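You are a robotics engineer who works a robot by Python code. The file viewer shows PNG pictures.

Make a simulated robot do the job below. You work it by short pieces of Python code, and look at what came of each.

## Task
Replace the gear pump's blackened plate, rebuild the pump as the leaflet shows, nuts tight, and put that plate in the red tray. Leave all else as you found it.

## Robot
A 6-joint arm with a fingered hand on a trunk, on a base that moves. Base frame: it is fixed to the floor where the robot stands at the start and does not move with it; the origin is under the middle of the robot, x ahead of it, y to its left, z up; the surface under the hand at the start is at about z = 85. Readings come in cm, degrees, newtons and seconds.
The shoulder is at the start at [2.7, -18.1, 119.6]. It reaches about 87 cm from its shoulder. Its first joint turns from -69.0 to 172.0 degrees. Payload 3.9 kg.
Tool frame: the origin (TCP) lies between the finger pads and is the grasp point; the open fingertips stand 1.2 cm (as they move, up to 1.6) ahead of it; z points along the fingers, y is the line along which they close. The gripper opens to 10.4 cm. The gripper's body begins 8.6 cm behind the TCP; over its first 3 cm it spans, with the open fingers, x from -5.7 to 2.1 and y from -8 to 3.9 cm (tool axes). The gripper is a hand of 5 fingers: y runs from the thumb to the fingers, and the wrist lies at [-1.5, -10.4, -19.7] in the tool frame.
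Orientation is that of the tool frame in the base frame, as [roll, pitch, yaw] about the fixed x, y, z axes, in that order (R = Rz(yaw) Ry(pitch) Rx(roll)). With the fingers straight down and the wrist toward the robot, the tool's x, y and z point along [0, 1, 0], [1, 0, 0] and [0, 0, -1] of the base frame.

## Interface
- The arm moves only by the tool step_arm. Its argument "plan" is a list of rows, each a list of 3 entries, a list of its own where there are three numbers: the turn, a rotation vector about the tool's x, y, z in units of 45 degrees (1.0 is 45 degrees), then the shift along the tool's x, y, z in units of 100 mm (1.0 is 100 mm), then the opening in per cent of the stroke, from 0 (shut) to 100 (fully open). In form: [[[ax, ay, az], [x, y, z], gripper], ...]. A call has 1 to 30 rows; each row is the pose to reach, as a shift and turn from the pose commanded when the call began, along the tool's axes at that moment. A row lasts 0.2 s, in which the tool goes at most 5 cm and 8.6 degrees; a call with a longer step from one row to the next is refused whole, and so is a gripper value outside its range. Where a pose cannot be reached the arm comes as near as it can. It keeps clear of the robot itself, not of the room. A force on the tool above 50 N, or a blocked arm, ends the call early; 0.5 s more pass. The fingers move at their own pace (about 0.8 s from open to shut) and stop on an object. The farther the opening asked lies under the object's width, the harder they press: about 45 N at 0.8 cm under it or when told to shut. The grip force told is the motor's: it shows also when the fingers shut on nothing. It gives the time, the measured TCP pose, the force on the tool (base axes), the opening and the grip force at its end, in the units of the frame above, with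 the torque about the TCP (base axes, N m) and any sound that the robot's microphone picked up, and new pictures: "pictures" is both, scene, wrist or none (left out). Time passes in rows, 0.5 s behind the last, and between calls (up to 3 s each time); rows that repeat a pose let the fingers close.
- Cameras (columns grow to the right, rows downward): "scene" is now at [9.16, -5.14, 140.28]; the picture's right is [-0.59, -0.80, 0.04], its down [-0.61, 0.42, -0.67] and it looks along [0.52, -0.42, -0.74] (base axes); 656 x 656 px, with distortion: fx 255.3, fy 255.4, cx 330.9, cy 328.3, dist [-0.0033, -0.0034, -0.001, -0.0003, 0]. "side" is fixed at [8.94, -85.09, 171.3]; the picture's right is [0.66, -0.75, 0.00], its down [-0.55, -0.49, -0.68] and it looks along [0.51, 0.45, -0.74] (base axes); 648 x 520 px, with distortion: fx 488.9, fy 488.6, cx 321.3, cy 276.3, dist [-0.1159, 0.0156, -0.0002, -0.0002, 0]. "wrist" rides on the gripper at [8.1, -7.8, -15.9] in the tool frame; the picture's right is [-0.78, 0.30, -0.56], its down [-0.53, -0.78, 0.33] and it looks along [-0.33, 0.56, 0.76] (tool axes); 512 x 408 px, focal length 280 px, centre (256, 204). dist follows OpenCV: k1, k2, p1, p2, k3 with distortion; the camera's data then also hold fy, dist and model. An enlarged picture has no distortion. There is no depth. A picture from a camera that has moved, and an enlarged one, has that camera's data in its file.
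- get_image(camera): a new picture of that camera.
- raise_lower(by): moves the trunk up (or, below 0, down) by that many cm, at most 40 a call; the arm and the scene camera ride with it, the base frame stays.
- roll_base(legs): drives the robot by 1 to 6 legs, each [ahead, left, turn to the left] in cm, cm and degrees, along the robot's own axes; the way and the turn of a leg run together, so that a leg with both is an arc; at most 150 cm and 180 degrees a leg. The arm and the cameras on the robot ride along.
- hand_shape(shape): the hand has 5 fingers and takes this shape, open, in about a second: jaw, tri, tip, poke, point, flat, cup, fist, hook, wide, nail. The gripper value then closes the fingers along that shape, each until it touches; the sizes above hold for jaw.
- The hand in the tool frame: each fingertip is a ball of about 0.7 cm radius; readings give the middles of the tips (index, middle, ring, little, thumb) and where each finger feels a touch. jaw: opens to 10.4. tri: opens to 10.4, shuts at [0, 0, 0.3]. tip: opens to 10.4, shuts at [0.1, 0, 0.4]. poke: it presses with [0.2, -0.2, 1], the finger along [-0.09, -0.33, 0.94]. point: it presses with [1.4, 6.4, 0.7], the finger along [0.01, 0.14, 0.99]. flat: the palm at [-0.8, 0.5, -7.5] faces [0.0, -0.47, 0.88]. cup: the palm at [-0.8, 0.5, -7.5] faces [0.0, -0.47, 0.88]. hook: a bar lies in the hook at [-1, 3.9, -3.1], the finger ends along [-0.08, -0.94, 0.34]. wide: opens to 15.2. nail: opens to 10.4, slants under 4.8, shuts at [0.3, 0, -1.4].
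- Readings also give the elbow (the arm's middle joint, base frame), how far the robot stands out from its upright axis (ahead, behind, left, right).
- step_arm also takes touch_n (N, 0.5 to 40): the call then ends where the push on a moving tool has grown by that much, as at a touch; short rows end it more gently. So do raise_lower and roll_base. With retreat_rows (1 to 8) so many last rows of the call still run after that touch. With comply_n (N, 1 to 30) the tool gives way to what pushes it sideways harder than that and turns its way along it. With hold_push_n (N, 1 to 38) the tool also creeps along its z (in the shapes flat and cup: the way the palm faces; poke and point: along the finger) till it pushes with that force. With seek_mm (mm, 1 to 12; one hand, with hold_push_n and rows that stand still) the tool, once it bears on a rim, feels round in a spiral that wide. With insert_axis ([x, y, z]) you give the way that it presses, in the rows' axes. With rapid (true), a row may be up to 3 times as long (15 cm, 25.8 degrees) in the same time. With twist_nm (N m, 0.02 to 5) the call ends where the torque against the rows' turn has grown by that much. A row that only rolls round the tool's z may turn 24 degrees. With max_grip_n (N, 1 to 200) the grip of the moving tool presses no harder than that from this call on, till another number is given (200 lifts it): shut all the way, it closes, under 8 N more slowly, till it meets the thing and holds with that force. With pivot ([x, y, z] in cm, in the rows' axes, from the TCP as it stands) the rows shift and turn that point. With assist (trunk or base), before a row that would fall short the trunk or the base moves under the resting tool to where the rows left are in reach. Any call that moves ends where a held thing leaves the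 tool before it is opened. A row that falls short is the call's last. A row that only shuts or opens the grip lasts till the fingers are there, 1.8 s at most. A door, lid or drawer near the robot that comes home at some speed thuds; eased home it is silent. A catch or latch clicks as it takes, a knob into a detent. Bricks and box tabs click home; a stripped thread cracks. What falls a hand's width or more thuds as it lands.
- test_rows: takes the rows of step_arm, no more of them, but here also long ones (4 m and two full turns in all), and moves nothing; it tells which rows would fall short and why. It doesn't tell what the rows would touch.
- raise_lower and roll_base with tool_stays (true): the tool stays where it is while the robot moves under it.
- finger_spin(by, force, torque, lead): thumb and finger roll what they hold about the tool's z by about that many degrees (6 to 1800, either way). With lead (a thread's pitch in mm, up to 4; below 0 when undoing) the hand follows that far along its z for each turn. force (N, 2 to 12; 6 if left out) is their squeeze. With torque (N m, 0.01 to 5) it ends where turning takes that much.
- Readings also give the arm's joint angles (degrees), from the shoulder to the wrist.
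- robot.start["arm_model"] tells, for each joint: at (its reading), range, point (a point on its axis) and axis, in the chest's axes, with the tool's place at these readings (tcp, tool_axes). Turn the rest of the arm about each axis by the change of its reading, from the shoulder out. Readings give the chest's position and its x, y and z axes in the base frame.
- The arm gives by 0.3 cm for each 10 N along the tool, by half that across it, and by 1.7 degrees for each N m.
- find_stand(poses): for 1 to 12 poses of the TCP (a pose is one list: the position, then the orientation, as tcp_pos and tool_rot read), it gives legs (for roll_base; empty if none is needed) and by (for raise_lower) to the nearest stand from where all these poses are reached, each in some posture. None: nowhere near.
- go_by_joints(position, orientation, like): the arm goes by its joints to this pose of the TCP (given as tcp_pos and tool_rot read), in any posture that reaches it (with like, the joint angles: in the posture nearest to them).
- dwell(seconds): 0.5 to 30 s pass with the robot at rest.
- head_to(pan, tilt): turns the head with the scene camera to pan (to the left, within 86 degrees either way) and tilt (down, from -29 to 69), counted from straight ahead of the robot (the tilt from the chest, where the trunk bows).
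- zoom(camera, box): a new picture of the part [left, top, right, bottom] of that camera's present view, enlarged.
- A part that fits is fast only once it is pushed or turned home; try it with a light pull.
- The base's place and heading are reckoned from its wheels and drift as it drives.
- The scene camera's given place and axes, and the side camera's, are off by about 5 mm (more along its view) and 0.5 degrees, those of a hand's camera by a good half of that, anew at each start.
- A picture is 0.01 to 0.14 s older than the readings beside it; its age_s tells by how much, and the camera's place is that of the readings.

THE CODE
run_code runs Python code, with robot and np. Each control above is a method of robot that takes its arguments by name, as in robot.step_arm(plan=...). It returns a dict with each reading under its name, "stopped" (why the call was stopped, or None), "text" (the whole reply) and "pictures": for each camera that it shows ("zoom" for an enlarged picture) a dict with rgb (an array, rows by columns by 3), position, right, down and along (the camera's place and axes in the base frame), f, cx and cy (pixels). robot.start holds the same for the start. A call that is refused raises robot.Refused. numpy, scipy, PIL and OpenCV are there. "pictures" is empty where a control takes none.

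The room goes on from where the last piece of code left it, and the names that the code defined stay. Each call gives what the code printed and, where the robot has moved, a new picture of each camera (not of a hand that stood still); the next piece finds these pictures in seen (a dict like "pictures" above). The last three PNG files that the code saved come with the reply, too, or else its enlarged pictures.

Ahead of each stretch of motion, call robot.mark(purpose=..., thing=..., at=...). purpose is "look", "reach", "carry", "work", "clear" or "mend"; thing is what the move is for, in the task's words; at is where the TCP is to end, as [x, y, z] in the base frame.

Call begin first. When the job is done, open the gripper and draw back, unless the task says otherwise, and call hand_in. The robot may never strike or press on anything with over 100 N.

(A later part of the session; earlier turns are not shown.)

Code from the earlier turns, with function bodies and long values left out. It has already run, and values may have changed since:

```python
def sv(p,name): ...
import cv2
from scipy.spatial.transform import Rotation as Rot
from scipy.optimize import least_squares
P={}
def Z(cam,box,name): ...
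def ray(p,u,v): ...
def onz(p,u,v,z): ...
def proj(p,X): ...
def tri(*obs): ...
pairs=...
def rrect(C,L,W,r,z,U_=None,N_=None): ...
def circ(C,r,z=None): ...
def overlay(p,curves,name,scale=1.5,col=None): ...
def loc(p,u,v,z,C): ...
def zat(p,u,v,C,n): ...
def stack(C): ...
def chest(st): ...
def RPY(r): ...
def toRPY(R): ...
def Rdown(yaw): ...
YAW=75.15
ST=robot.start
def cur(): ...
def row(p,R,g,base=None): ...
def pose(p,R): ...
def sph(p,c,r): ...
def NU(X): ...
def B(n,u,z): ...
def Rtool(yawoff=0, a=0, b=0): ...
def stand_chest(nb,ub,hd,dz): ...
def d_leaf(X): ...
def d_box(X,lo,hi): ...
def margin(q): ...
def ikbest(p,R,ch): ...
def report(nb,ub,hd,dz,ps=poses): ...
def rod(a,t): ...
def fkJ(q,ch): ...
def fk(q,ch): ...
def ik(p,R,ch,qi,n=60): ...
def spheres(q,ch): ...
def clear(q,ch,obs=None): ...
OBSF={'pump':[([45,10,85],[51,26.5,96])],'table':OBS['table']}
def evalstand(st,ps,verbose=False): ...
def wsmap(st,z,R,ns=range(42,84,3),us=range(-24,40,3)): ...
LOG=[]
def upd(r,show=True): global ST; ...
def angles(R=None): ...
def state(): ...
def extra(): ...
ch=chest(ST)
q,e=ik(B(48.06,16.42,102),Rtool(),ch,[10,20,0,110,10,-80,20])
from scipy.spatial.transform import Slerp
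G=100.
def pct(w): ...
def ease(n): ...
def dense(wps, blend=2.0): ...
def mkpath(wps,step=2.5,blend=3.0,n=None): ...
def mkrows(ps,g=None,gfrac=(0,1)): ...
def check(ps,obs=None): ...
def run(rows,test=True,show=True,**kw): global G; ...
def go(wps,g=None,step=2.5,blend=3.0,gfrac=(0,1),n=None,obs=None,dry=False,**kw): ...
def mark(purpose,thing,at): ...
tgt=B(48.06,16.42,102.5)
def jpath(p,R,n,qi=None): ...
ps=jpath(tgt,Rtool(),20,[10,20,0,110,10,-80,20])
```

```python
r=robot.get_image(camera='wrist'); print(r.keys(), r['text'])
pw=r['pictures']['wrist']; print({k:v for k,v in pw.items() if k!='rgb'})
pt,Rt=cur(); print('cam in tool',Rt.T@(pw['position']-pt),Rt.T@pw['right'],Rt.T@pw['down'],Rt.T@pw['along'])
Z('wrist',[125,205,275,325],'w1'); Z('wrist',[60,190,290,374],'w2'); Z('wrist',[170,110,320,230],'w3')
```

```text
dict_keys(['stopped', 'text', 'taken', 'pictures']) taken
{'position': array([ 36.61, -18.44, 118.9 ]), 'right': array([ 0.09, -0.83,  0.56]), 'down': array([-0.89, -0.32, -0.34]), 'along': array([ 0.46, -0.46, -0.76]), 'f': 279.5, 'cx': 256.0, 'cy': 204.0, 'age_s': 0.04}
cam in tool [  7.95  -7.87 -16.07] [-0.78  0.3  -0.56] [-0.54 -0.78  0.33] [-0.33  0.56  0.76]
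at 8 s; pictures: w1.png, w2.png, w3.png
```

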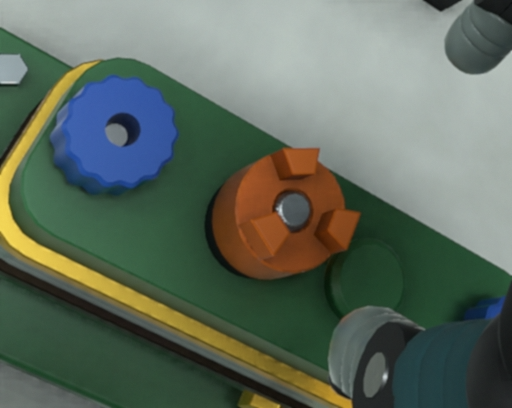

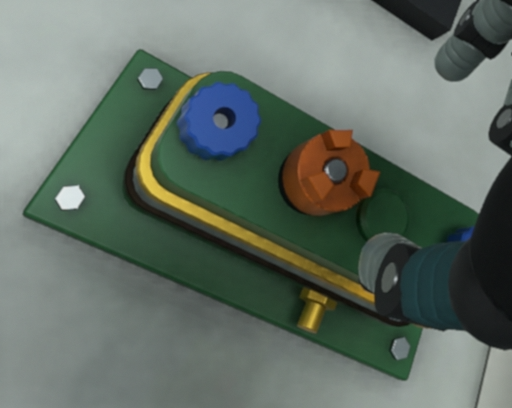

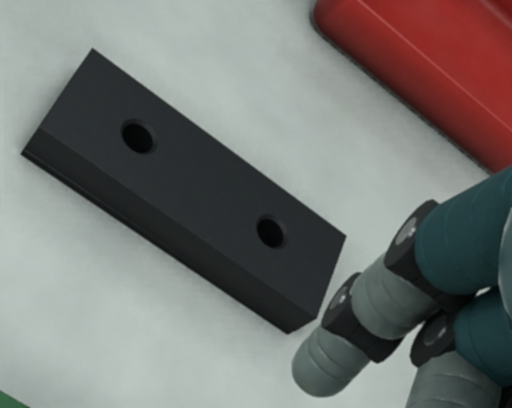

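```python
W0=robot.start['pictures']['wrist']; p0_=np.array(robot.start['tcp_pos']); R0_=RPY(robot.start['tool_rot'])
CT=R0_.T@(W0['position']-p0_); CR=R0_.T@np.stack([W0['right'],W0['down'],W0['along']],1); print(CT,CR.T)
def toolof(p):
    Rc=np.stack([p['right'],p['down'],p['along']],1); Rt=Rc@np.linalg.inv(CR); Rt=Rot.from_matrix(Rt).as_matrix(); return p['position']-Rt@CT,Rt
a,b=toolof(P['w1']); print(NU(a),angles(b))
OBSV=[] # (camtype,picname,pointname,u,v)
def add(pic,**kw):
    ct={'s':'scene','d':'side','w':'wrist'}[pic[0]]
    for k,(u,v) in kw.items(): OBSV.append((ct,pic,k,u,v))
for k,(a,b) in pairs.items():
    if k.startswith(('tray','leaf')): continue
    add(a[0],**{k:a[1:]}); add(b[0],**{k:b[1:]})
add('w1',nutL=(122.5,129.5),shaft=(294,210),boss=(367,278))
add('w2',boltFL=(150.5,78),boltNL=(70,197),boltNR=(400,348.5))
add('w3',holdL=(139.5,136),holdR=(272,231.5),hold_c1=(93,48),hold_c2=(346,236),hold_c3=(316,318),hold_c3b=(288,334))
add('d4',boltNL=(180,174.5),boltNR=(354,450.5)); add('s1',boltNR=(584,376))
TOOLOBS=[] # (pic, tool point, u, v)
CAL={'scene':np.zeros(6),'side':np.zeros(6),'wrist':np.zeros(6)}
def corr(p,ct,c=None):
    c=CAL[ct] if c is None else c
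    Rc=np.stack([p['right'],p['down'],p['along']],1); R2=Rc@Rot.from_rotvec(np.radians(c[3:])).as_matrix()
    q=dict(p); q['position']=p['position']+Rc@c[:3]; q['right'],q['down'],q['along']=R2.T; return q
def PC(name): return corr(P[name],{'s':'scene','d':'side','w':'wrist'}[name[0]])
PRI={'scene':np.array([.5,.5,.8,.5,.5,.5]),'side':np.array([.5,.5,.8,.5,.5,.5]),'wrist':np.array([.28,.28,.4,.28,.28,.28])}
PT={}; CONS=[]
def bundle(show=True):
    names=sorted({o[2] for o in OBSV})
    for n in names:
        if n not in PT:
            ob=[(PC(o[1]),o[3],o[4]) for o in OBSV if o[2]==n]; PT[n]=tri(*ob)[0] if len(ob)>1 else onz(*ob[0],86.5)
    cts=['scene','side','wrist']
    def f(x):
        c={k:x[6*i:6*i+6] for i,k in enumerate(cts)}; pts={n:x[18+3*i:21+3*i] for i,n in enumerate(names)}
        r=[c[k]/PRI[k] for k in cts]; cache={}
        for ct,pic,n,u,v in OBSV:
            if pic not in cache: cache[pic]=corr(P[pic],ct,c[ct])
            p=cache[pic]; d=np.linalg.norm(pts[n]-p['position']); r.append((proj(p,pts[n])[0]-[u,v])*d/p['f']/0.04)
        for pic,X,u,v,sg in TOOLOBS:
            ct={'s':'scene','d':'side','w':'wrist'}[pic[0]]
            p=corr(P[pic],ct,c[ct]); d=np.linalg.norm(X-p['position']); r.append((proj(p,X)[0]-[u,v])*d/p['f']/sg)
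        for fn in CONS: r.append(np.atleast_1d(fn(pts)))
        r.append(np.concatenate([(pts[n]-PT[n])/20 for n in names]))
        return np.concatenate(r)
    x0=np.concatenate([CAL[k] for k in cts]+[PT[n] for n in names]); s=least_squares(f,x0,loss='soft_l1',f_scale=2)
    for i,k in enumerate(cts): CAL[k]=s.x[6*i:6*i+6]
    for i,n in enumerate(names): PT[n]=s.x[18+3*i:21+3*i]
    cov=np.linalg.inv(s.jac.T@s.jac); sd=np.sqrt(np.diag(cov))
    if show:
        print(CAL)
        for i,n in enumerate(names): print(n,NU(PT[n]),sd[18+3*i:21+3*i])
        rr=s.fun[18:18+2*len(OBSV)].reshape(-1,2)*0.04
        print('rms',np.sqrt((rr**2).mean()),[(o[1],o[2],np.round(e,2)) for o,e in zip(OBSV,rr) if np.abs(e).max()>0.08])
        print('tool res',s.fun[18+2*len(OBSV):18+2*len(OBSV)+2*len(TOOLOBS)])
lvl=lambda a,b,s=0.02:(lambda p:(p[a][2]-p[b][2])/s)
CONS+= [lvl('nutL','nutR'),lvl('holdL','holdR'),lvl('holdL','hold_c1'),lvl('holdL','hold_c2'),lvl('holdL','hold_c3'),lvl('p1','p4'),lvl('p1','p2'),lvl('p1','p3'),lvl('boltNL','boltNR'),lvl('boltNL','boltFL')]
bundle()
pt,Rt=toolof(P['w3'])
print('index tip proj',proj(PC('w3'),pt+Rt@ST['fingertips'][0]),'thumb',proj(PC('w1'),pt+Rt@ST['fingertips'][4]))
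Z('side',[165,245,255,317],'d5')
def tips(p,pt,Rt,r=0.7): return [sph(p,pt+Rt@np.array(ST['fingertips'][i]),r) for i in (0,4)]
overlay(PC('d5'),tips(PC('d5'),pt,Rt),'o1.png')
Z('wrist',[205,195,295,335],'w4'); overlay(PC('w4'),tips(PC('w4'),pt,Rt),'o2.png',2)
```

```text
[  8.18  -7.87 -16.  ] [[-0.78  0.3  -0.56]
 [-0.54 -0.78  0.33]
 [-0.33  0.56  0.76]]
[ 48.05  16.55 102.9 ] [ 0.26 -0.1   0.1 ]
{'scene': array([-0.12, -0.04, -0.32,  0.27, -0.17, -0.35]), 'side': array([-0.2 , -0.01,  0.04,  0.18, -0.02, -0.23]), 'wrist': array([ 0.06,  0.02,  0.17, -0.16, -0.03,  0.01])}
boltFL [51.2   8.98 87.01] [0.35 0.29 0.46]
boltNL [44.87  9.   87.01] [0.32 0.28 0.46]
boltNR [44.93 27.03 87.01] [0.31 0.29 0.46]
boss [48.15 19.75 94.94] [0.31 0.27 0.4 ]
holdL [65.92 12.49 87.95] [0.42 0.3  0.48]
holdR [65.96 19.42 87.96] [0.4  0.31 0.48]
hold_c1 [68.41  9.05 87.95] [0.44 0.31 0.48]
hold_c2 [68.38 22.91 87.95] [0.41 0.33 0.48]
hold_c3 [63.52 22.89 87.95] [0.38 0.31 0.48]
hold_c3b [63.6  22.93 85.7 ] [0.39 0.32 0.49]
nutL [48.07 11.73 96.23] [0.31 0.27 0.4 ]
nutR [48.13 24.24 96.23] [0.3  0.28 0.4 ]
p1 [62.76 33.86 87.44] [0.37 0.35 0.48]
p2 [62.78 38.35 87.44] [0.37 0.37 0.48]
p3 [62.79 41.92 87.44] [0.37 0.39 0.48]
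p4 [62.82 46.38 87.44] [0.37 0.42 0.48]
shaft [48.07 16.2  97.08] [0.3  0.27 0.39]
rms 0.01964366151751161 []
tool res []
index tip proj [[314.93 361.55]] thumb [[363.47 344.14]]
at 8 s; pictures: o1.png, w4.png, o2.png
```

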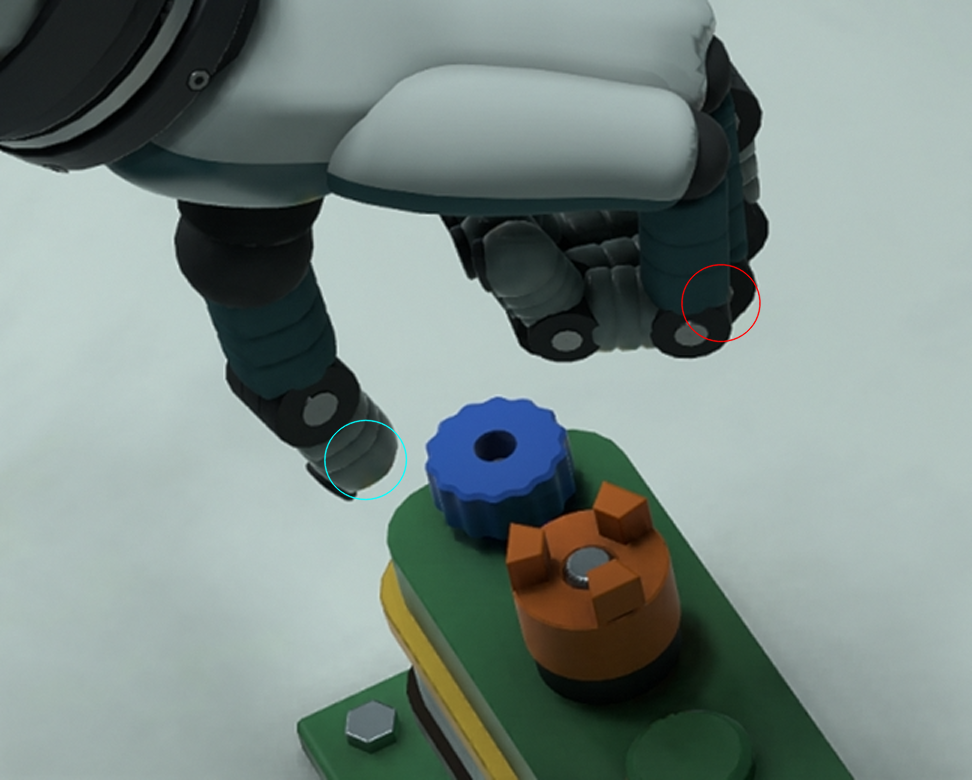

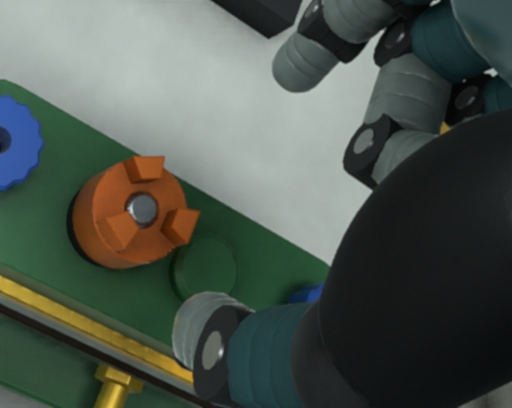

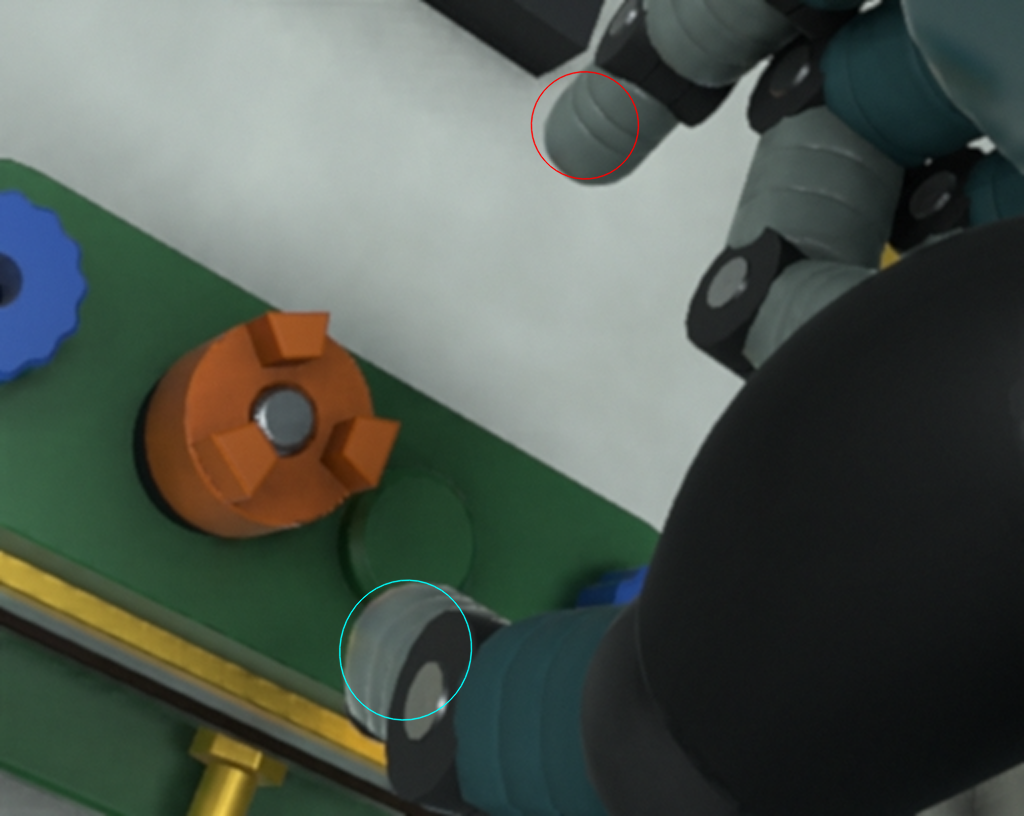

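```python
pt,Rt=toolof(P['w4']); pt=(pt+cur()[0])/2
fi=pt+Rt@ST['fingertips'][0]; ft=pt+Rt@ST['fingertips'][4]
TOOLOBS+=[('w4',fi,297,67,0.08),('w4',ft,203,327,0.12),('d5',ft,239,304,0.1)]
bundle()
print(NU(PT['nutR']-PT['nutL']))
```

```text
{'scene': array([-0.22,  0.05, -0.37,  0.25, -0.24, -0.38]), 'side': array([-0.11,  0.01, -0.04,  0.2 , -0.02, -0.27]), 'wrist': array([-0.11, -0.08,  0.25, -0.11, -0.09, -0.02])}
boltFL [51.32  8.79 86.74] [0.12 0.1  0.19]
boltNL [44.96  8.81 86.74] [0.09 0.1  0.19]
boltNR [45.04 26.92 86.74] [0.1  0.11 0.19]
boss [48.27 19.62 94.71] [0.08 0.08 0.14]
holdL [66.11 12.3  87.69] [0.18 0.11 0.2 ]
holdR [66.15 19.26 87.69] [0.17 0.13 0.2 ]
hold_c1 [68.61  8.85 87.68] [0.21 0.12 0.21]
hold_c2 [68.59 22.76 87.69] [0.18 0.15 0.21]
hold_c3 [63.71 22.75 87.68] [0.15 0.13 0.2 ]
hold_c3b [63.78 22.78 85.42] [0.16 0.13 0.22]
nutL [48.18 11.56 96.01] [0.08 0.08 0.13]
nutR [48.24 24.12 96.  ] [0.08 0.1  0.13]
p1 [62.96 33.76 87.16] [0.15 0.18 0.22]
p2 [62.98 38.27 87.16] [0.16 0.21 0.22]
p3 [62.99 41.85 87.16] [0.16 0.23 0.22]
p4 [63.02 46.33 87.16] [0.17 0.25 0.22]
shaft [48.18 16.05 96.86] [0.07 0.08 0.13]
rms 0.019714312973349784 []
tool res [-0.57 -0.53  0.5   0.45  0.05  0.15]
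[ 0.06 12.56 -0.  ]
at 8 s; pictures: none, as the robot has not moved
```

```python
CAMT=[]
def wtool():
    p=robot.get_image(camera='wrist')['pictures']['wrist']; pt,Rt=cur(); CAMT.append(Rt.T@(p['position']-pt)); a,b=toolof(p); print('  camtool',CAMT[-1],'tool by cam',NU(a),angles(b)); return a,b
def tipsB():
    pt,Rt=cur(); return np.array([NU(pt+Rt@np.array(f)) for f in ST['fingertips']])
def grip(w,maxn=None,**kw):
    k=dict(kw)
    if maxn: k['max_grip_n']=maxn
    return run([[[0,0,0],[0,0,0],pct(w)]],test=False,**k)
tgt=B(48.17,16.08,96.4); mark('reach','orange coupling',tgt)
go([(tgt,Rtool())],g=pct(4.4),step=1.6); wtool()
grip(0,25); extra(); wtool(); print(tipsB()[[0,4]])
Z('wrist',[190,190,310,310],'w5'); Z('side',[175,260,265,332],'d6')
```

```text
check: margin 7.4 max dq 2.8 {'leaf': (14.3, 'hand'), 'pump': (10.0, 'hand'), 'table': (15.1, 'elbow'), 'col': (-0.4, 'elbow')} q end [  6.   7.   0. 125.  -3. -95.  15.]
t 9.9 stop None NUz [48.22 16.08 96.38] ang [ 0.15 -0.1   0.1 ] F(NUz) [-0.24  0.27  0.  ] T [-0.01  0.   -0.03] w 4.41 gf 0.0 q [6.3, 7.6, 0.0, 126.1, -2.2, -96.0, 15.4]
  camtool [  7.91  -7.98 -16.16] tool by cam [48.12 16.31 96.53] [ 0.16 -0.21  0.14]
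t 11.7 stop None NUz [48.2  16.08 96.38] ang [-0.25  0.2  -0.1 ] F(NUz) [-0.55  0.25  0.6 ] T [ 0.   -0.02  0.  ] w 2.4 gf 24.8 q [6.6, 6.8, 0.0, 125.8, -3.3, -96.3, 15.0]
mean force: [-0.07, 0.0, 0.33] | shape: tip | fingertips: [[0.06, 2.17, 0.43], [-0.87, -0.45, -4.8], [-2.41, -0.78, -5.63], [-3.62, -0.75, -6.21], [0.0, -1.5, 0.32]] | touch: [[-0.03, 1.75, 0.38], -, -, -, [0.06, -1.21, 0.29]] | joints allow a turn about the tool's z of: [40.0, -110.0]
  camtool [  8.02  -7.89 -16.01] tool by cam [48.18 16.24 96.4 ] [-0.33  0.19 -0.07]
[[50.37 16.03 95.95]
 [46.7  16.08 96.06]]
at 12 s; pictures: scene, wrist, side, w5.png, d6.png
```

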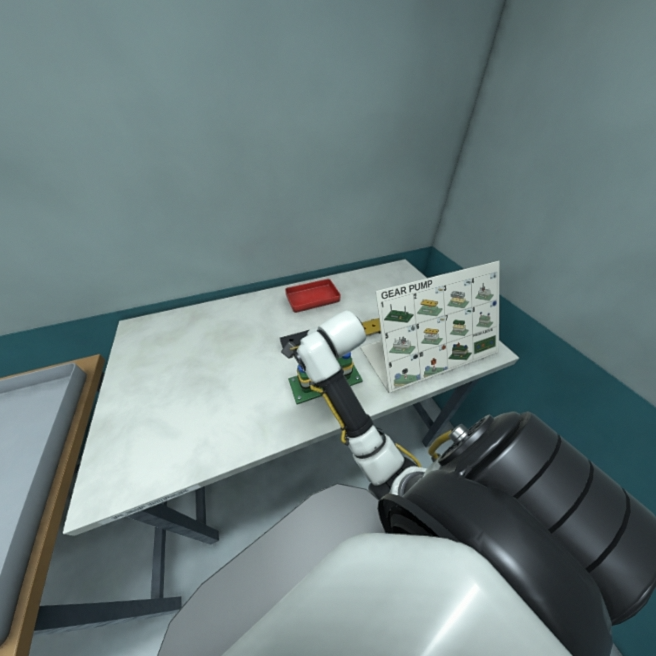

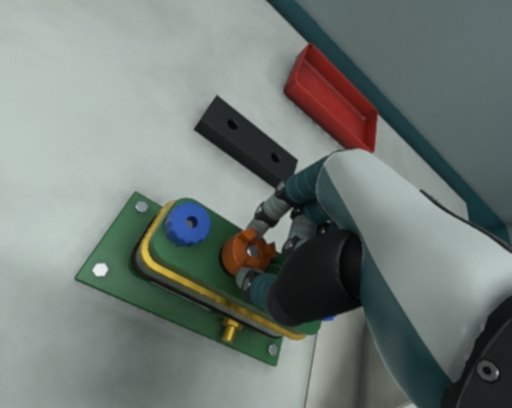

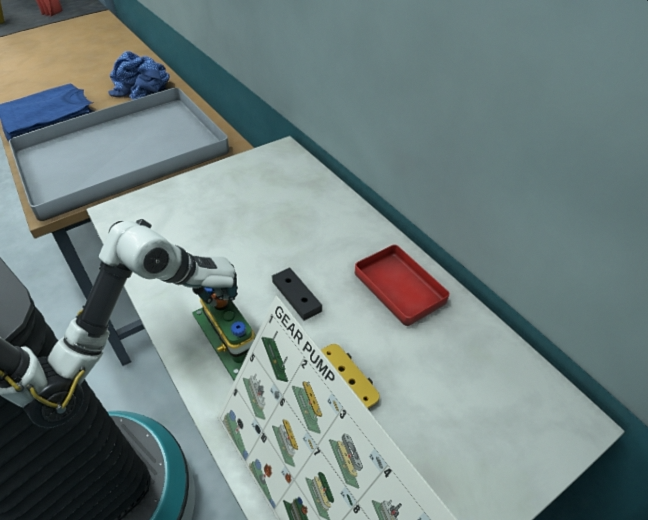

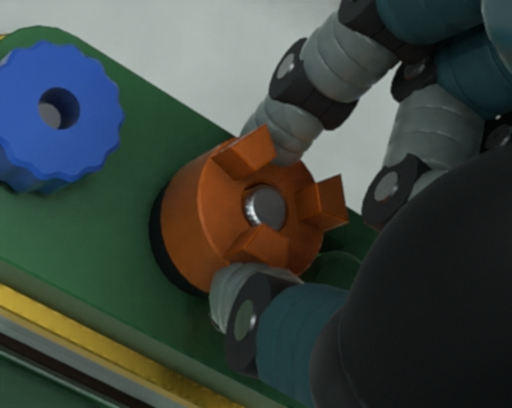

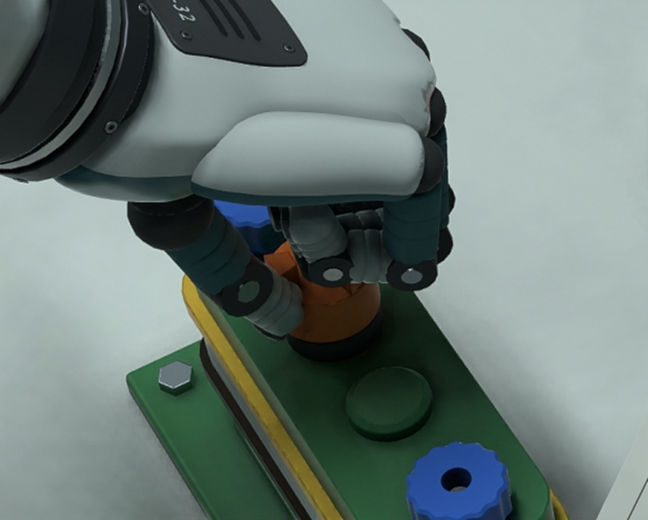

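```python
pt,Rt=toolof(P['w5']); pt=(pt+cur()[0])/2
for nm in ('w5','d6'):
    p=PC(nm); overlay(p,tips(p,pt,Rt)+[circ(PT['shaft'],0.45),circ(PT['shaft'],1.5,96.85),circ(PT['shaft'],1.5,95.25),circ(PT['nutL'],0.45),circ(PT['nutR'],0.45)],'o_'+nm+'.png',2)
```

```text
at 12 s; pictures: o_w5.png, o_d6.png
```

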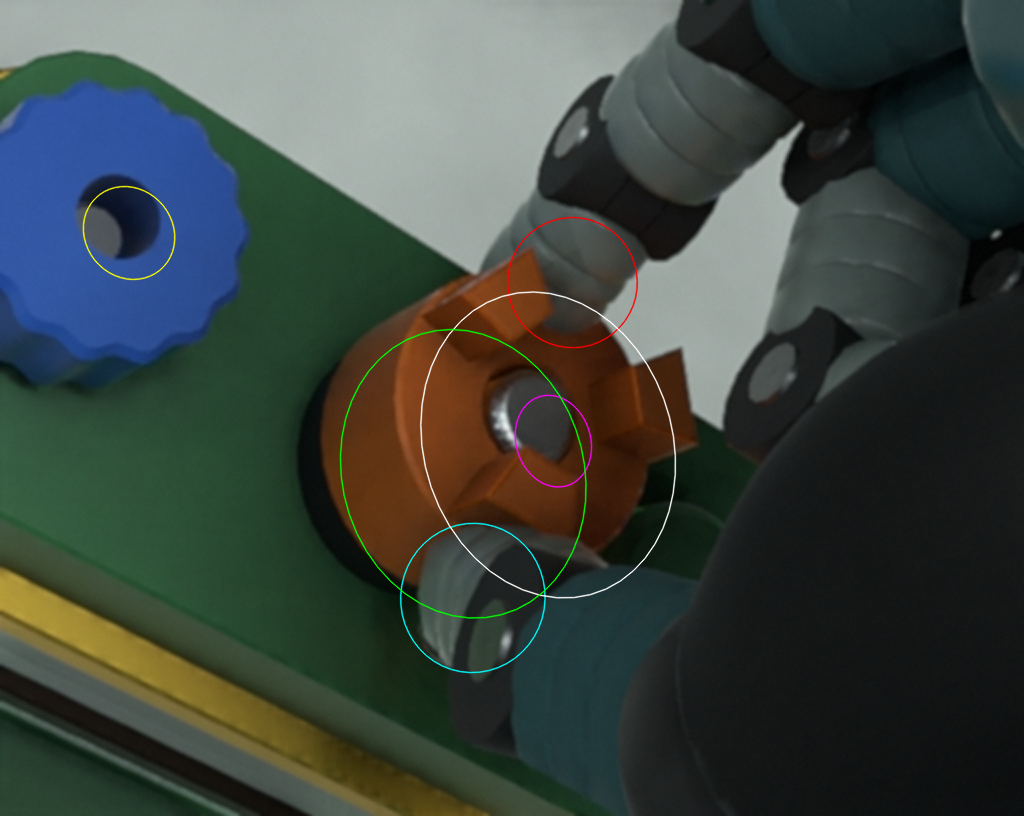

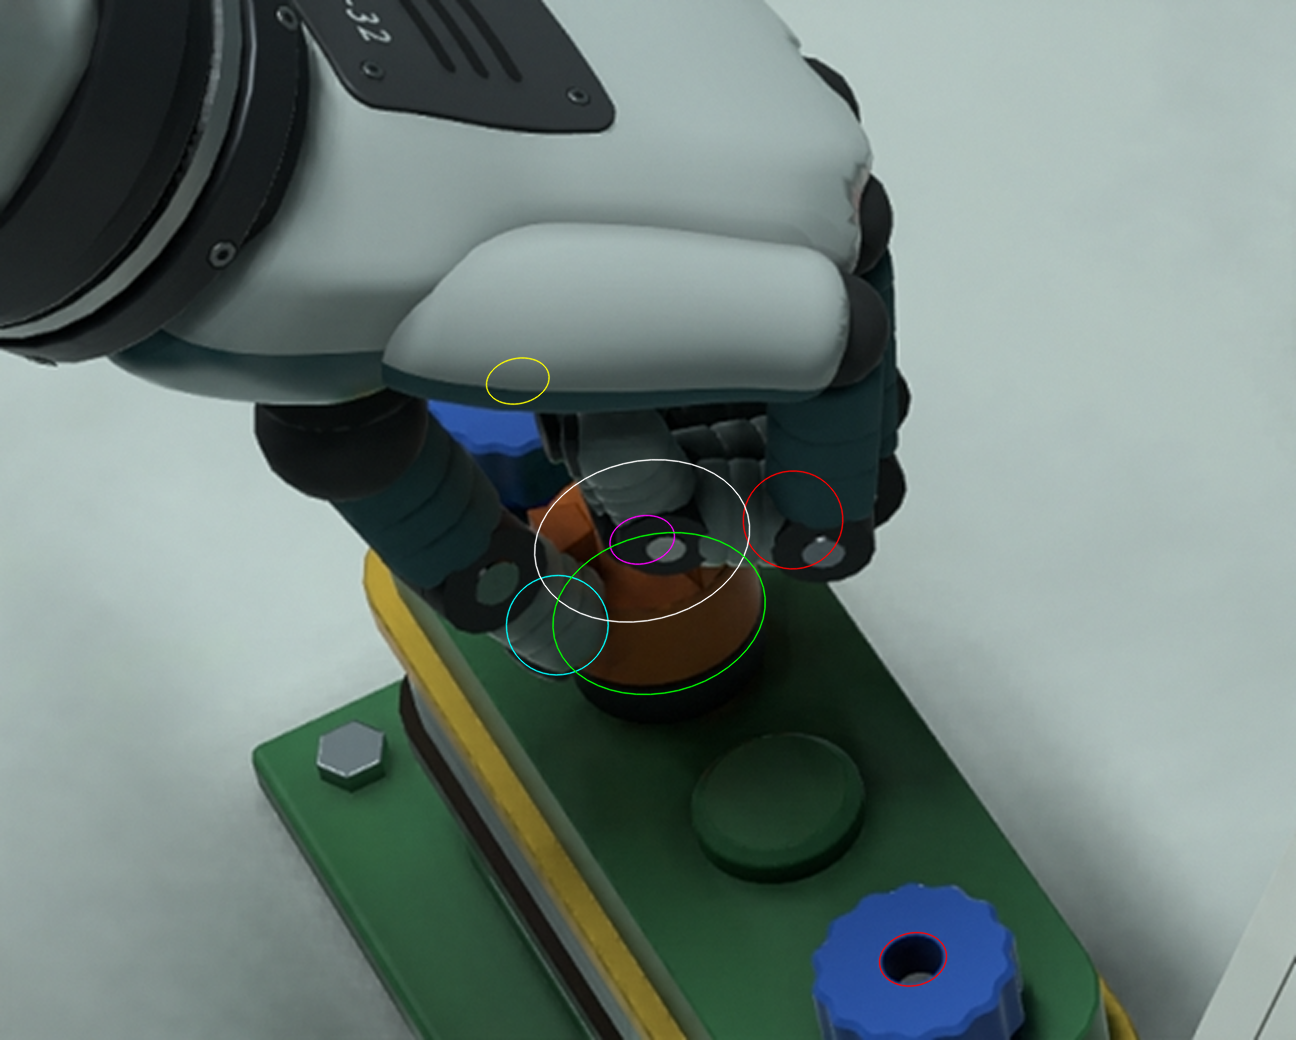

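```python
ch=chest(ST)
for k,(p,R) in {'coup':(B(73.5,32.5,86.5),Rtool(-10)),'ring':(B(73.5,28.3,86.2),Rtool(-10)),'nutR':(B(74.3,22,86.5),Rtool(0)),'nutL':(B(74.3,12.5,86.5),Rtool(0)),'cover':(B(72.5,0,86.5),Rtool(0)),'housing':(B(64,-0.5,87),Rtool(0)),'cover2':(B(72.5,0,86.5),Rtool(10)),'housing2':(B(64,-0.5,87),Rtool(10))}.items():
    q,e=ik(p,R,ch,[40,10,0,60,0,-60,10]); print(k,np.round(q),round(e,2),clear(q,ch,OBSF))
GR={}; GR['coup']=dict(ST)
pt,Rt=cur(); mark('work','pull the orange coupling off its shaft',pt+[0,0,2.8])
go([(pt+[0,0,2.8],Rt)],n=6,touch_n=25); extra()
Z('wrist',[190,190,310,310],'w6'); Z('side',[175,255,265,327],'d7')
```

```text
coup [ 53.  22.   0.  26.   9. -44.   7.] 0.0 {'leaf': (5.4, 'fore'), 'pump': (5.2, 'fore'), 'table': (10.7, 'hand'), 'col': (13.2, 'upper')}
ring [ 50.  18.   0.  33.   4. -47.  13.] 0.0 {'leaf': (8.6, 'fore'), 'pump': (4.0, 'fore'), 'table': (10.1, 'fore'), 'col': (11.6, 'upper')}
nutR [ 52.  14.   0.  32.   6. -47.   4.] 0.0 {'leaf': (11.9, 'wrist'), 'pump': (4.9, 'fore'), 'table': (10.7, 'hand'), 'col': (11.4, 'upper')}
nutL [ 53.   5.   0.  30.  -6. -46.  14.] 0.0 {'leaf': (19.0, 'fore'), 'pump': (4.2, 'fore'), 'table': (10.2, 'fore'), 'col': (10.3, 'upper')}
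cover [ 56.  -6.   0.  22. -22. -44.  30.] 0.0 {'leaf': (26.8, 'elbow'), 'pump': (9.4, 'fore'), 'table': (9.4, 'fore'), 'col': (9.9, 'upper')}
housing [ 33. -12.   0.  65. -23. -63.  22.] 0.0 {'leaf': (28.7, 'wrist'), 'pump': (8.6, 'wrist'), 'table': (10.1, 'fore'), 'col': (-0.2, 'upper')}
cover2 [ 55.  -5.   0.  26. -11. -44.  13.] 0.0 {'leaf': (26.0, 'elbow'), 'pump': (8.8, 'fore'), 'table': (10.3, 'fore'), 'col': (9.7, 'upper')}
housing2 [ 33. -10.   0.  67. -14. -63.  10.] 0.0 {'leaf': (26.9, 'wrist'), 'pump': (7.9, 'wrist'), 'table': (10.8, 'fore'), 'col': (0.1, 'upper')}
check: margin 13.6 max dq 1.4 {'leaf': (14.4, 'hand'), 'pump': (10.2, 'hand'), 'table': (15.8, 'fore'), 'col': (-0.7, 'elbow')} q end [  10.    7.    0.  127.   -3. -101.   14.]
t 13.5 stop stopped in row 5: the held thing left the tool; the commanded pose is now the measured one NUz [48.   16.06 98.18] ang [ 0.05 -0.    0.1 ] F(NUz) [-0.16  0.56  0.  ] T [-0.01  0.02 -0.01] w 0.0 gf 6.3 q [8.3, 7.1, 0.0, 127.7, -2.8, -99.6, 14.7]
shape: tip | fingertips: [[0.29, 0.18, 0.29], [-0.88, -0.37, -4.91], [-2.48, -0.71, -5.53], [-3.58, -0.93, -6.28], [-0.67, 0.28, 0.0]] | joints allow a turn about the tool's z of: [40.0, -110.0] | stopped in row 5: the held thing left the tool; the commanded pose is now the measured one
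at 14 s; pictures: scene, wrist, side, w6.png, d7.png
```

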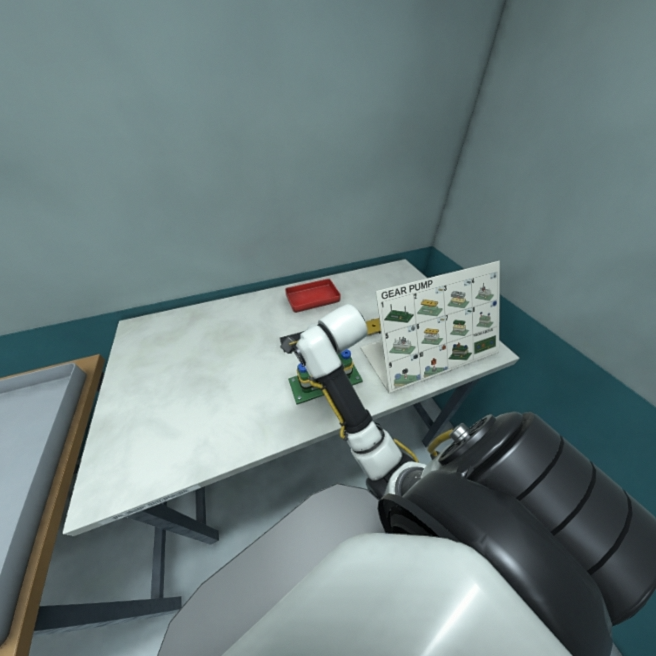

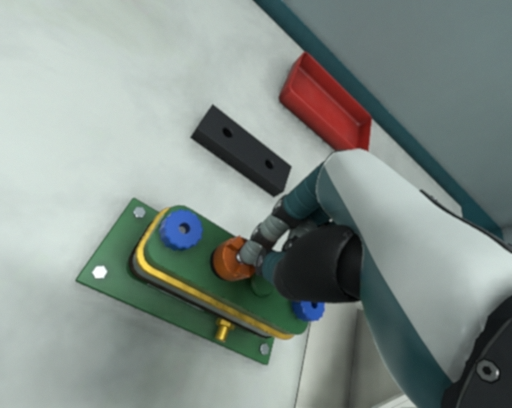

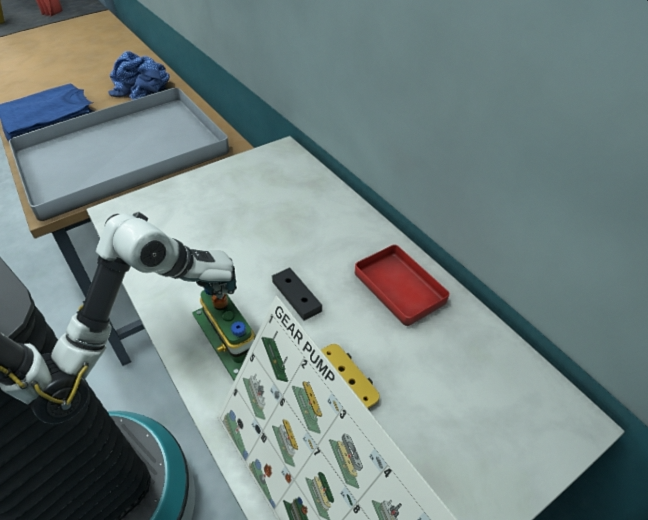

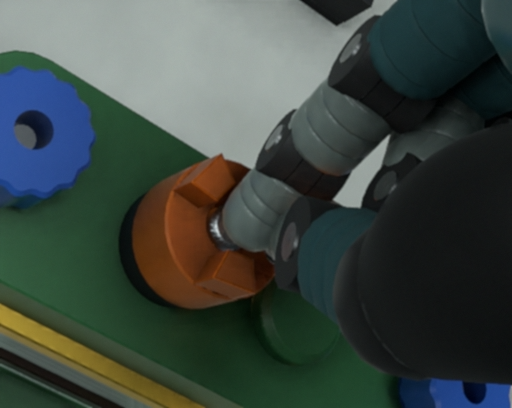

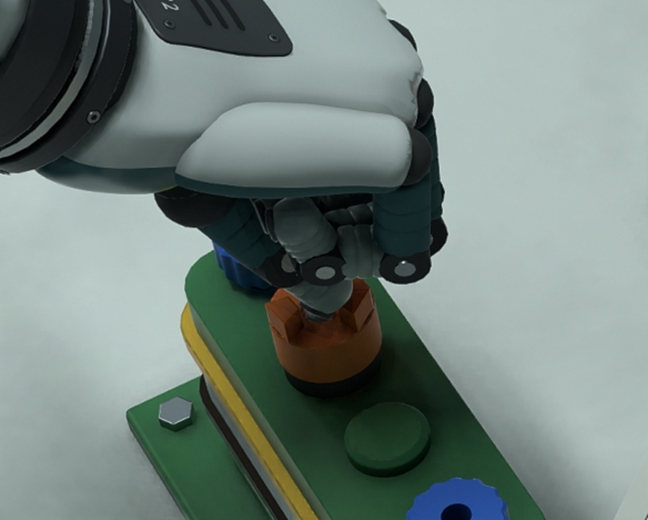

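```python
pt,Rt=toolof(P['w6']); print(NU(pt),NU(cur()[0])); pt=(pt+cur()[0])/2
for nm in ('w6','d7'):
    p=PC(nm); overlay(p,tips(p,pt,Rt)+[circ(PT['shaft'],0.45),circ(PT['shaft'],1.5,96.85),circ(PT['shaft'],1.5,95.25),circ(PT['nutL'],0.45),circ(PT['nutR'],0.45)],'o_'+nm+'.png',2)
Z('wrist',[70,180,340,395],'w7')
```

```text
[48.08 16.33 98.  ] [48.   16.06 98.18]
at 14 s; pictures: o_w6.png, o_d7.png, w7.png
```

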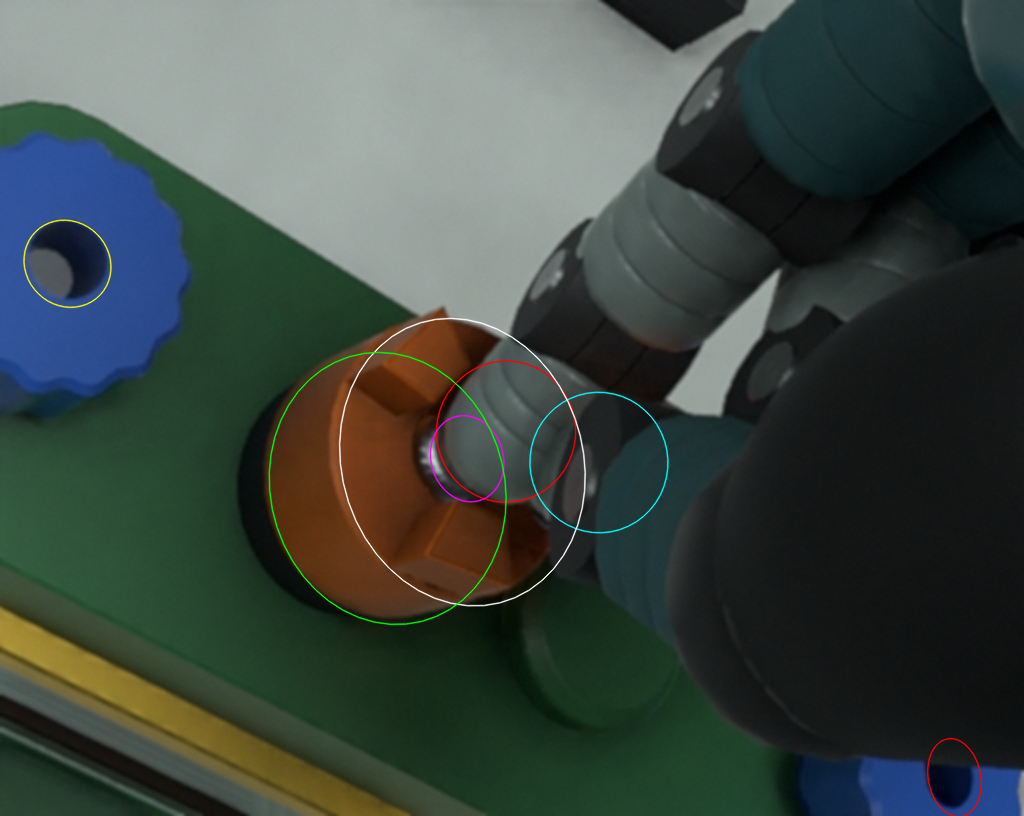

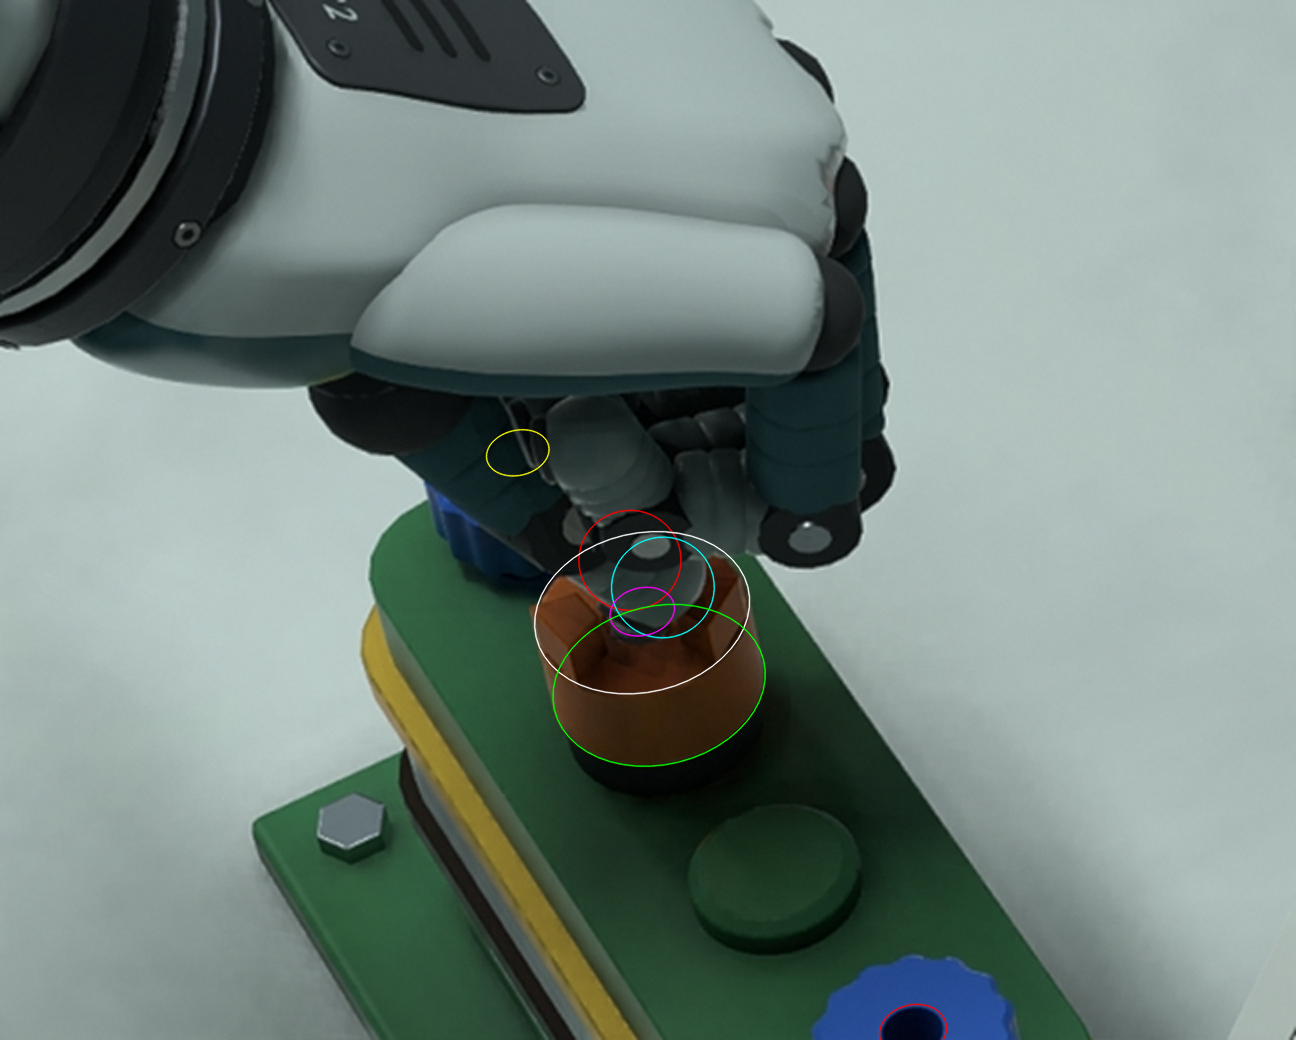

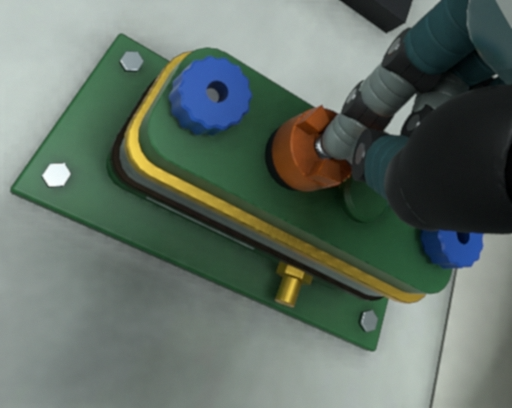

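```python
CT=np.mean(CAMT+[CT,np.array([7.95,-7.87,-16.07]),cur()[1].T@(P['w6']['position']-cur()[0])],0); print(CT)
def blob(p,u,v,r,kind='bright',thr=None):
    # centroid of the blob round (u,v)
    im=p['rgb'].astype(float); h,w=im.shape[:2]; y,x=np.mgrid[:h,:w]; m=(x-u)**2+(y-v)**2<r*r
    if kind=='bolt': s=(im[...,0]+im[...,2])/2/np.maximum(im[...,1],1); k=s>0.85
    elif kind=='dark':
        s=im.sum(2); t=thr or (np.percentile(s[m],5)+np.percentile(s[m],90))/2; k=s<t
    k=(k&m).astype(np.uint8); n,lab,st,cen=cv2.connectedComponentsWithStats(k); i=1+np.argmax(st[1:,4]); return cen[i]
def pnp(obs,sig=(0.15,0.25),show=True):
    # obs: (picname, point, u, v) all from the present pose; returns true tool pose in my frame
    p0=PC(obs[0][0]); base=toolof(P[obs[0][0]])
    def f(x):
        r=[x[:3]/sig[0],x[3:]/sig[1]]; Rx=Rot.from_rotvec(np.radians(x[3:])).as_matrix()
        for pic,X,u,v in obs:
            p=shift(PC(pic),base[0],x); X=PT[X] if isinstance(X,str) else X
            r.append((proj(p,X)[0]-[u,v])*np.linalg.norm(X-p['position'])/p['f']/0.025)
        return np.concatenate(r)
    s=least_squares(f,np.zeros(6)); x=s.x
    pt=base[0]+x[:3]; Rt=Rot.from_rotvec(np.radians(x[3:])).as_matrix()@base[1]
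    if show: print('pnp',NU(pt),angles(Rt),'by cam',NU(base[0]),'read',NU(cur()[0]),'res',np.round(s.fun[6:]*0.025,2))
    return pt,Rt,(base[0],x)
def shift(p,c,x):
    Rx=Rot.from_rotvec(np.radians(x[3:])).as_matrix(); q=dict(p)
    q['position']=c+Rx@(p['position']-c)+x[:3]
    for k in('right','down','along'): q[k]=Rx@p[k]
    return q
for nm,uv in [('w2',(150.5,78)),('w2',(70,197)),('w2',(400,348.5)),('w7',(132,61)),('w7',(56,175)),('w7',(369,321))]: print(nm,blob(P[nm],*uv,20,'bolt'))
ob=[('w7','boltFL',*blob(P['w7'],132,61,20,'bolt')),('w7','boltNL',*blob(P['w7'],56,175,20,'bolt')),('w7','boltNR',*blob(P['w7'],369,321,20,'bolt')),('w6','nutL',33.5,129.5),('w6','nutR',475,386)]
pt,Rt,_=pnp(ob)
_=pnp([('w5','nutL',59.5,108),('w5','shaft',267,207.5)])
```

```text
[  8.    -7.87 -16.01]
w2 [150.12  78.06]
w2 [ 69.95 197.24]
w2 [399.98 347.96]
w7 [131.25  60.79]
w7 [ 56.21 174.47]
w7 [368.45 320.41]
pnp [48.01 16.14 98.07] [-0.05  0.27 -0.08] by cam [48.08 16.15 97.98] read [48.   16.06 98.18] res [ 0.01 -0.02 -0.01  0.01  0.02  0.01  0.01 -0.   -0.03  0.  ]
pnp [47.95 16.21 96.64] [-0.44  0.1  -0.02] by cam [48.18 16.09 96.39] read [48.   16.06 98.18] res [-0.02 -0.03  0.02  0.03]
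at 14 s; pictures: none, as the robot has not moved
```

```python
def meas(): return np.array(ST['tcp_pos'],float),RPY(ST['tool_rot'])
EST=None
def cur(): return (EST[0].copy(),EST[1].copy()) if EST is not None else meas()
def avgpose(ps,ws=None):
    ws=np.ones(len(ps)) if ws is None else np.array(ws,float)
    return np.average([p[0] for p in ps],0,ws),Rot.from_matrix([p[1] for p in ps]).mean(ws).as_matrix()
def campose(): return toolof(robot.get_image(camera='wrist')['pictures']['wrist'])
def run(rows,test=True,show=True,fuse=0.25,**kw):
    global G,EST
    if test:
        tx=robot.test_rows(plan=rows)['text'].split('\n')[0]
        if 'every row' not in tx: raise RuntimeError(tx)
    p0,R0=cur(); r=robot.step_arm(plan=rows,**kw); G=rows[-1][2]; upd(r,False)
    tg=(p0+R0@np.array(rows[-1][1])*10,R0@Rot.from_rotvec(np.array(rows[-1][0])*45,degrees=True).as_matrix())
    m=avgpose([meas(),campose()])
    if r['stopped'] or any(k in kw for k in('hold_push_n','comply_n','seek_mm')) or np.linalg.norm(m[0]-tg[0])>0.8: EST=m
    elif np.linalg.norm(r['ft_force'])>3 or not np.any(np.array(rows[-1][1])): EST=tg
    else: EST=avgpose([tg,m],[1-fuse,fuse])
    if show: state(); print('   meas avg',NU(m[0]),angles(m[1]),'EST',NU(EST[0]),angles(EST[1]))
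    return r
def state():
    r=ST; print('t',r['t'],'stop:',r['stopped'],'| F(NUz)',NU(r['ft_force']),'T',NU(r['torque']),'w',r['grip_width'],'gf',r['grip_force'],'q',r['joint angles'])
EST=avgpose([(pt,Rt),meas(),toolof(P['w6'])],[2,1,1])
tgt=B(48.2,16.05,96.15); mark('mend','grip the orange coupling anew',tgt)
p0,R0=cur()
ps=[(p0+[0,0,0.4],Rtool()),(p0+[0,0,0.5],Rtool())]+[(p0+[0,0,0.5]+(tgt-p0-[0,0,0.5])*t,Rtool()) for t in ease(4)]
rows=[row(p,R,g) for (p,R),g in zip(ps,[25,42,42,42,42,42])]
run(rows); extra()
Z('wrist',[70,180,340,395],'w8'); Z('wrist',[170,190,310,302],'w9')
```

```text
t 16.6 stop: None | F(NUz) [ 0.02 -0.32 -0.6 ] T [0.02 0.04 0.04] w 4.27 gf 0.1 q [6.4, 6.2, 0.0, 125.5, -3.6, -95.5, 14.6]
   meas avg [48.26 15.79 96.12] [0.03 0.07 0.11] EST [48.21 15.98 96.14] [0.01 0.02 0.03]
shape: tip | fingertips: [[-0.01, 2.89, 0.42], [-0.93, -0.35, -4.63], [-2.52, -0.66, -5.47], [-3.58, -0.93, -6.28], [0.01, -2.99, 0.39]] | joints allow a turn about the tool's z of: [40.0, -110.0]
at 17 s; pictures: scene, wrist, side, w8.png, w9.png
```

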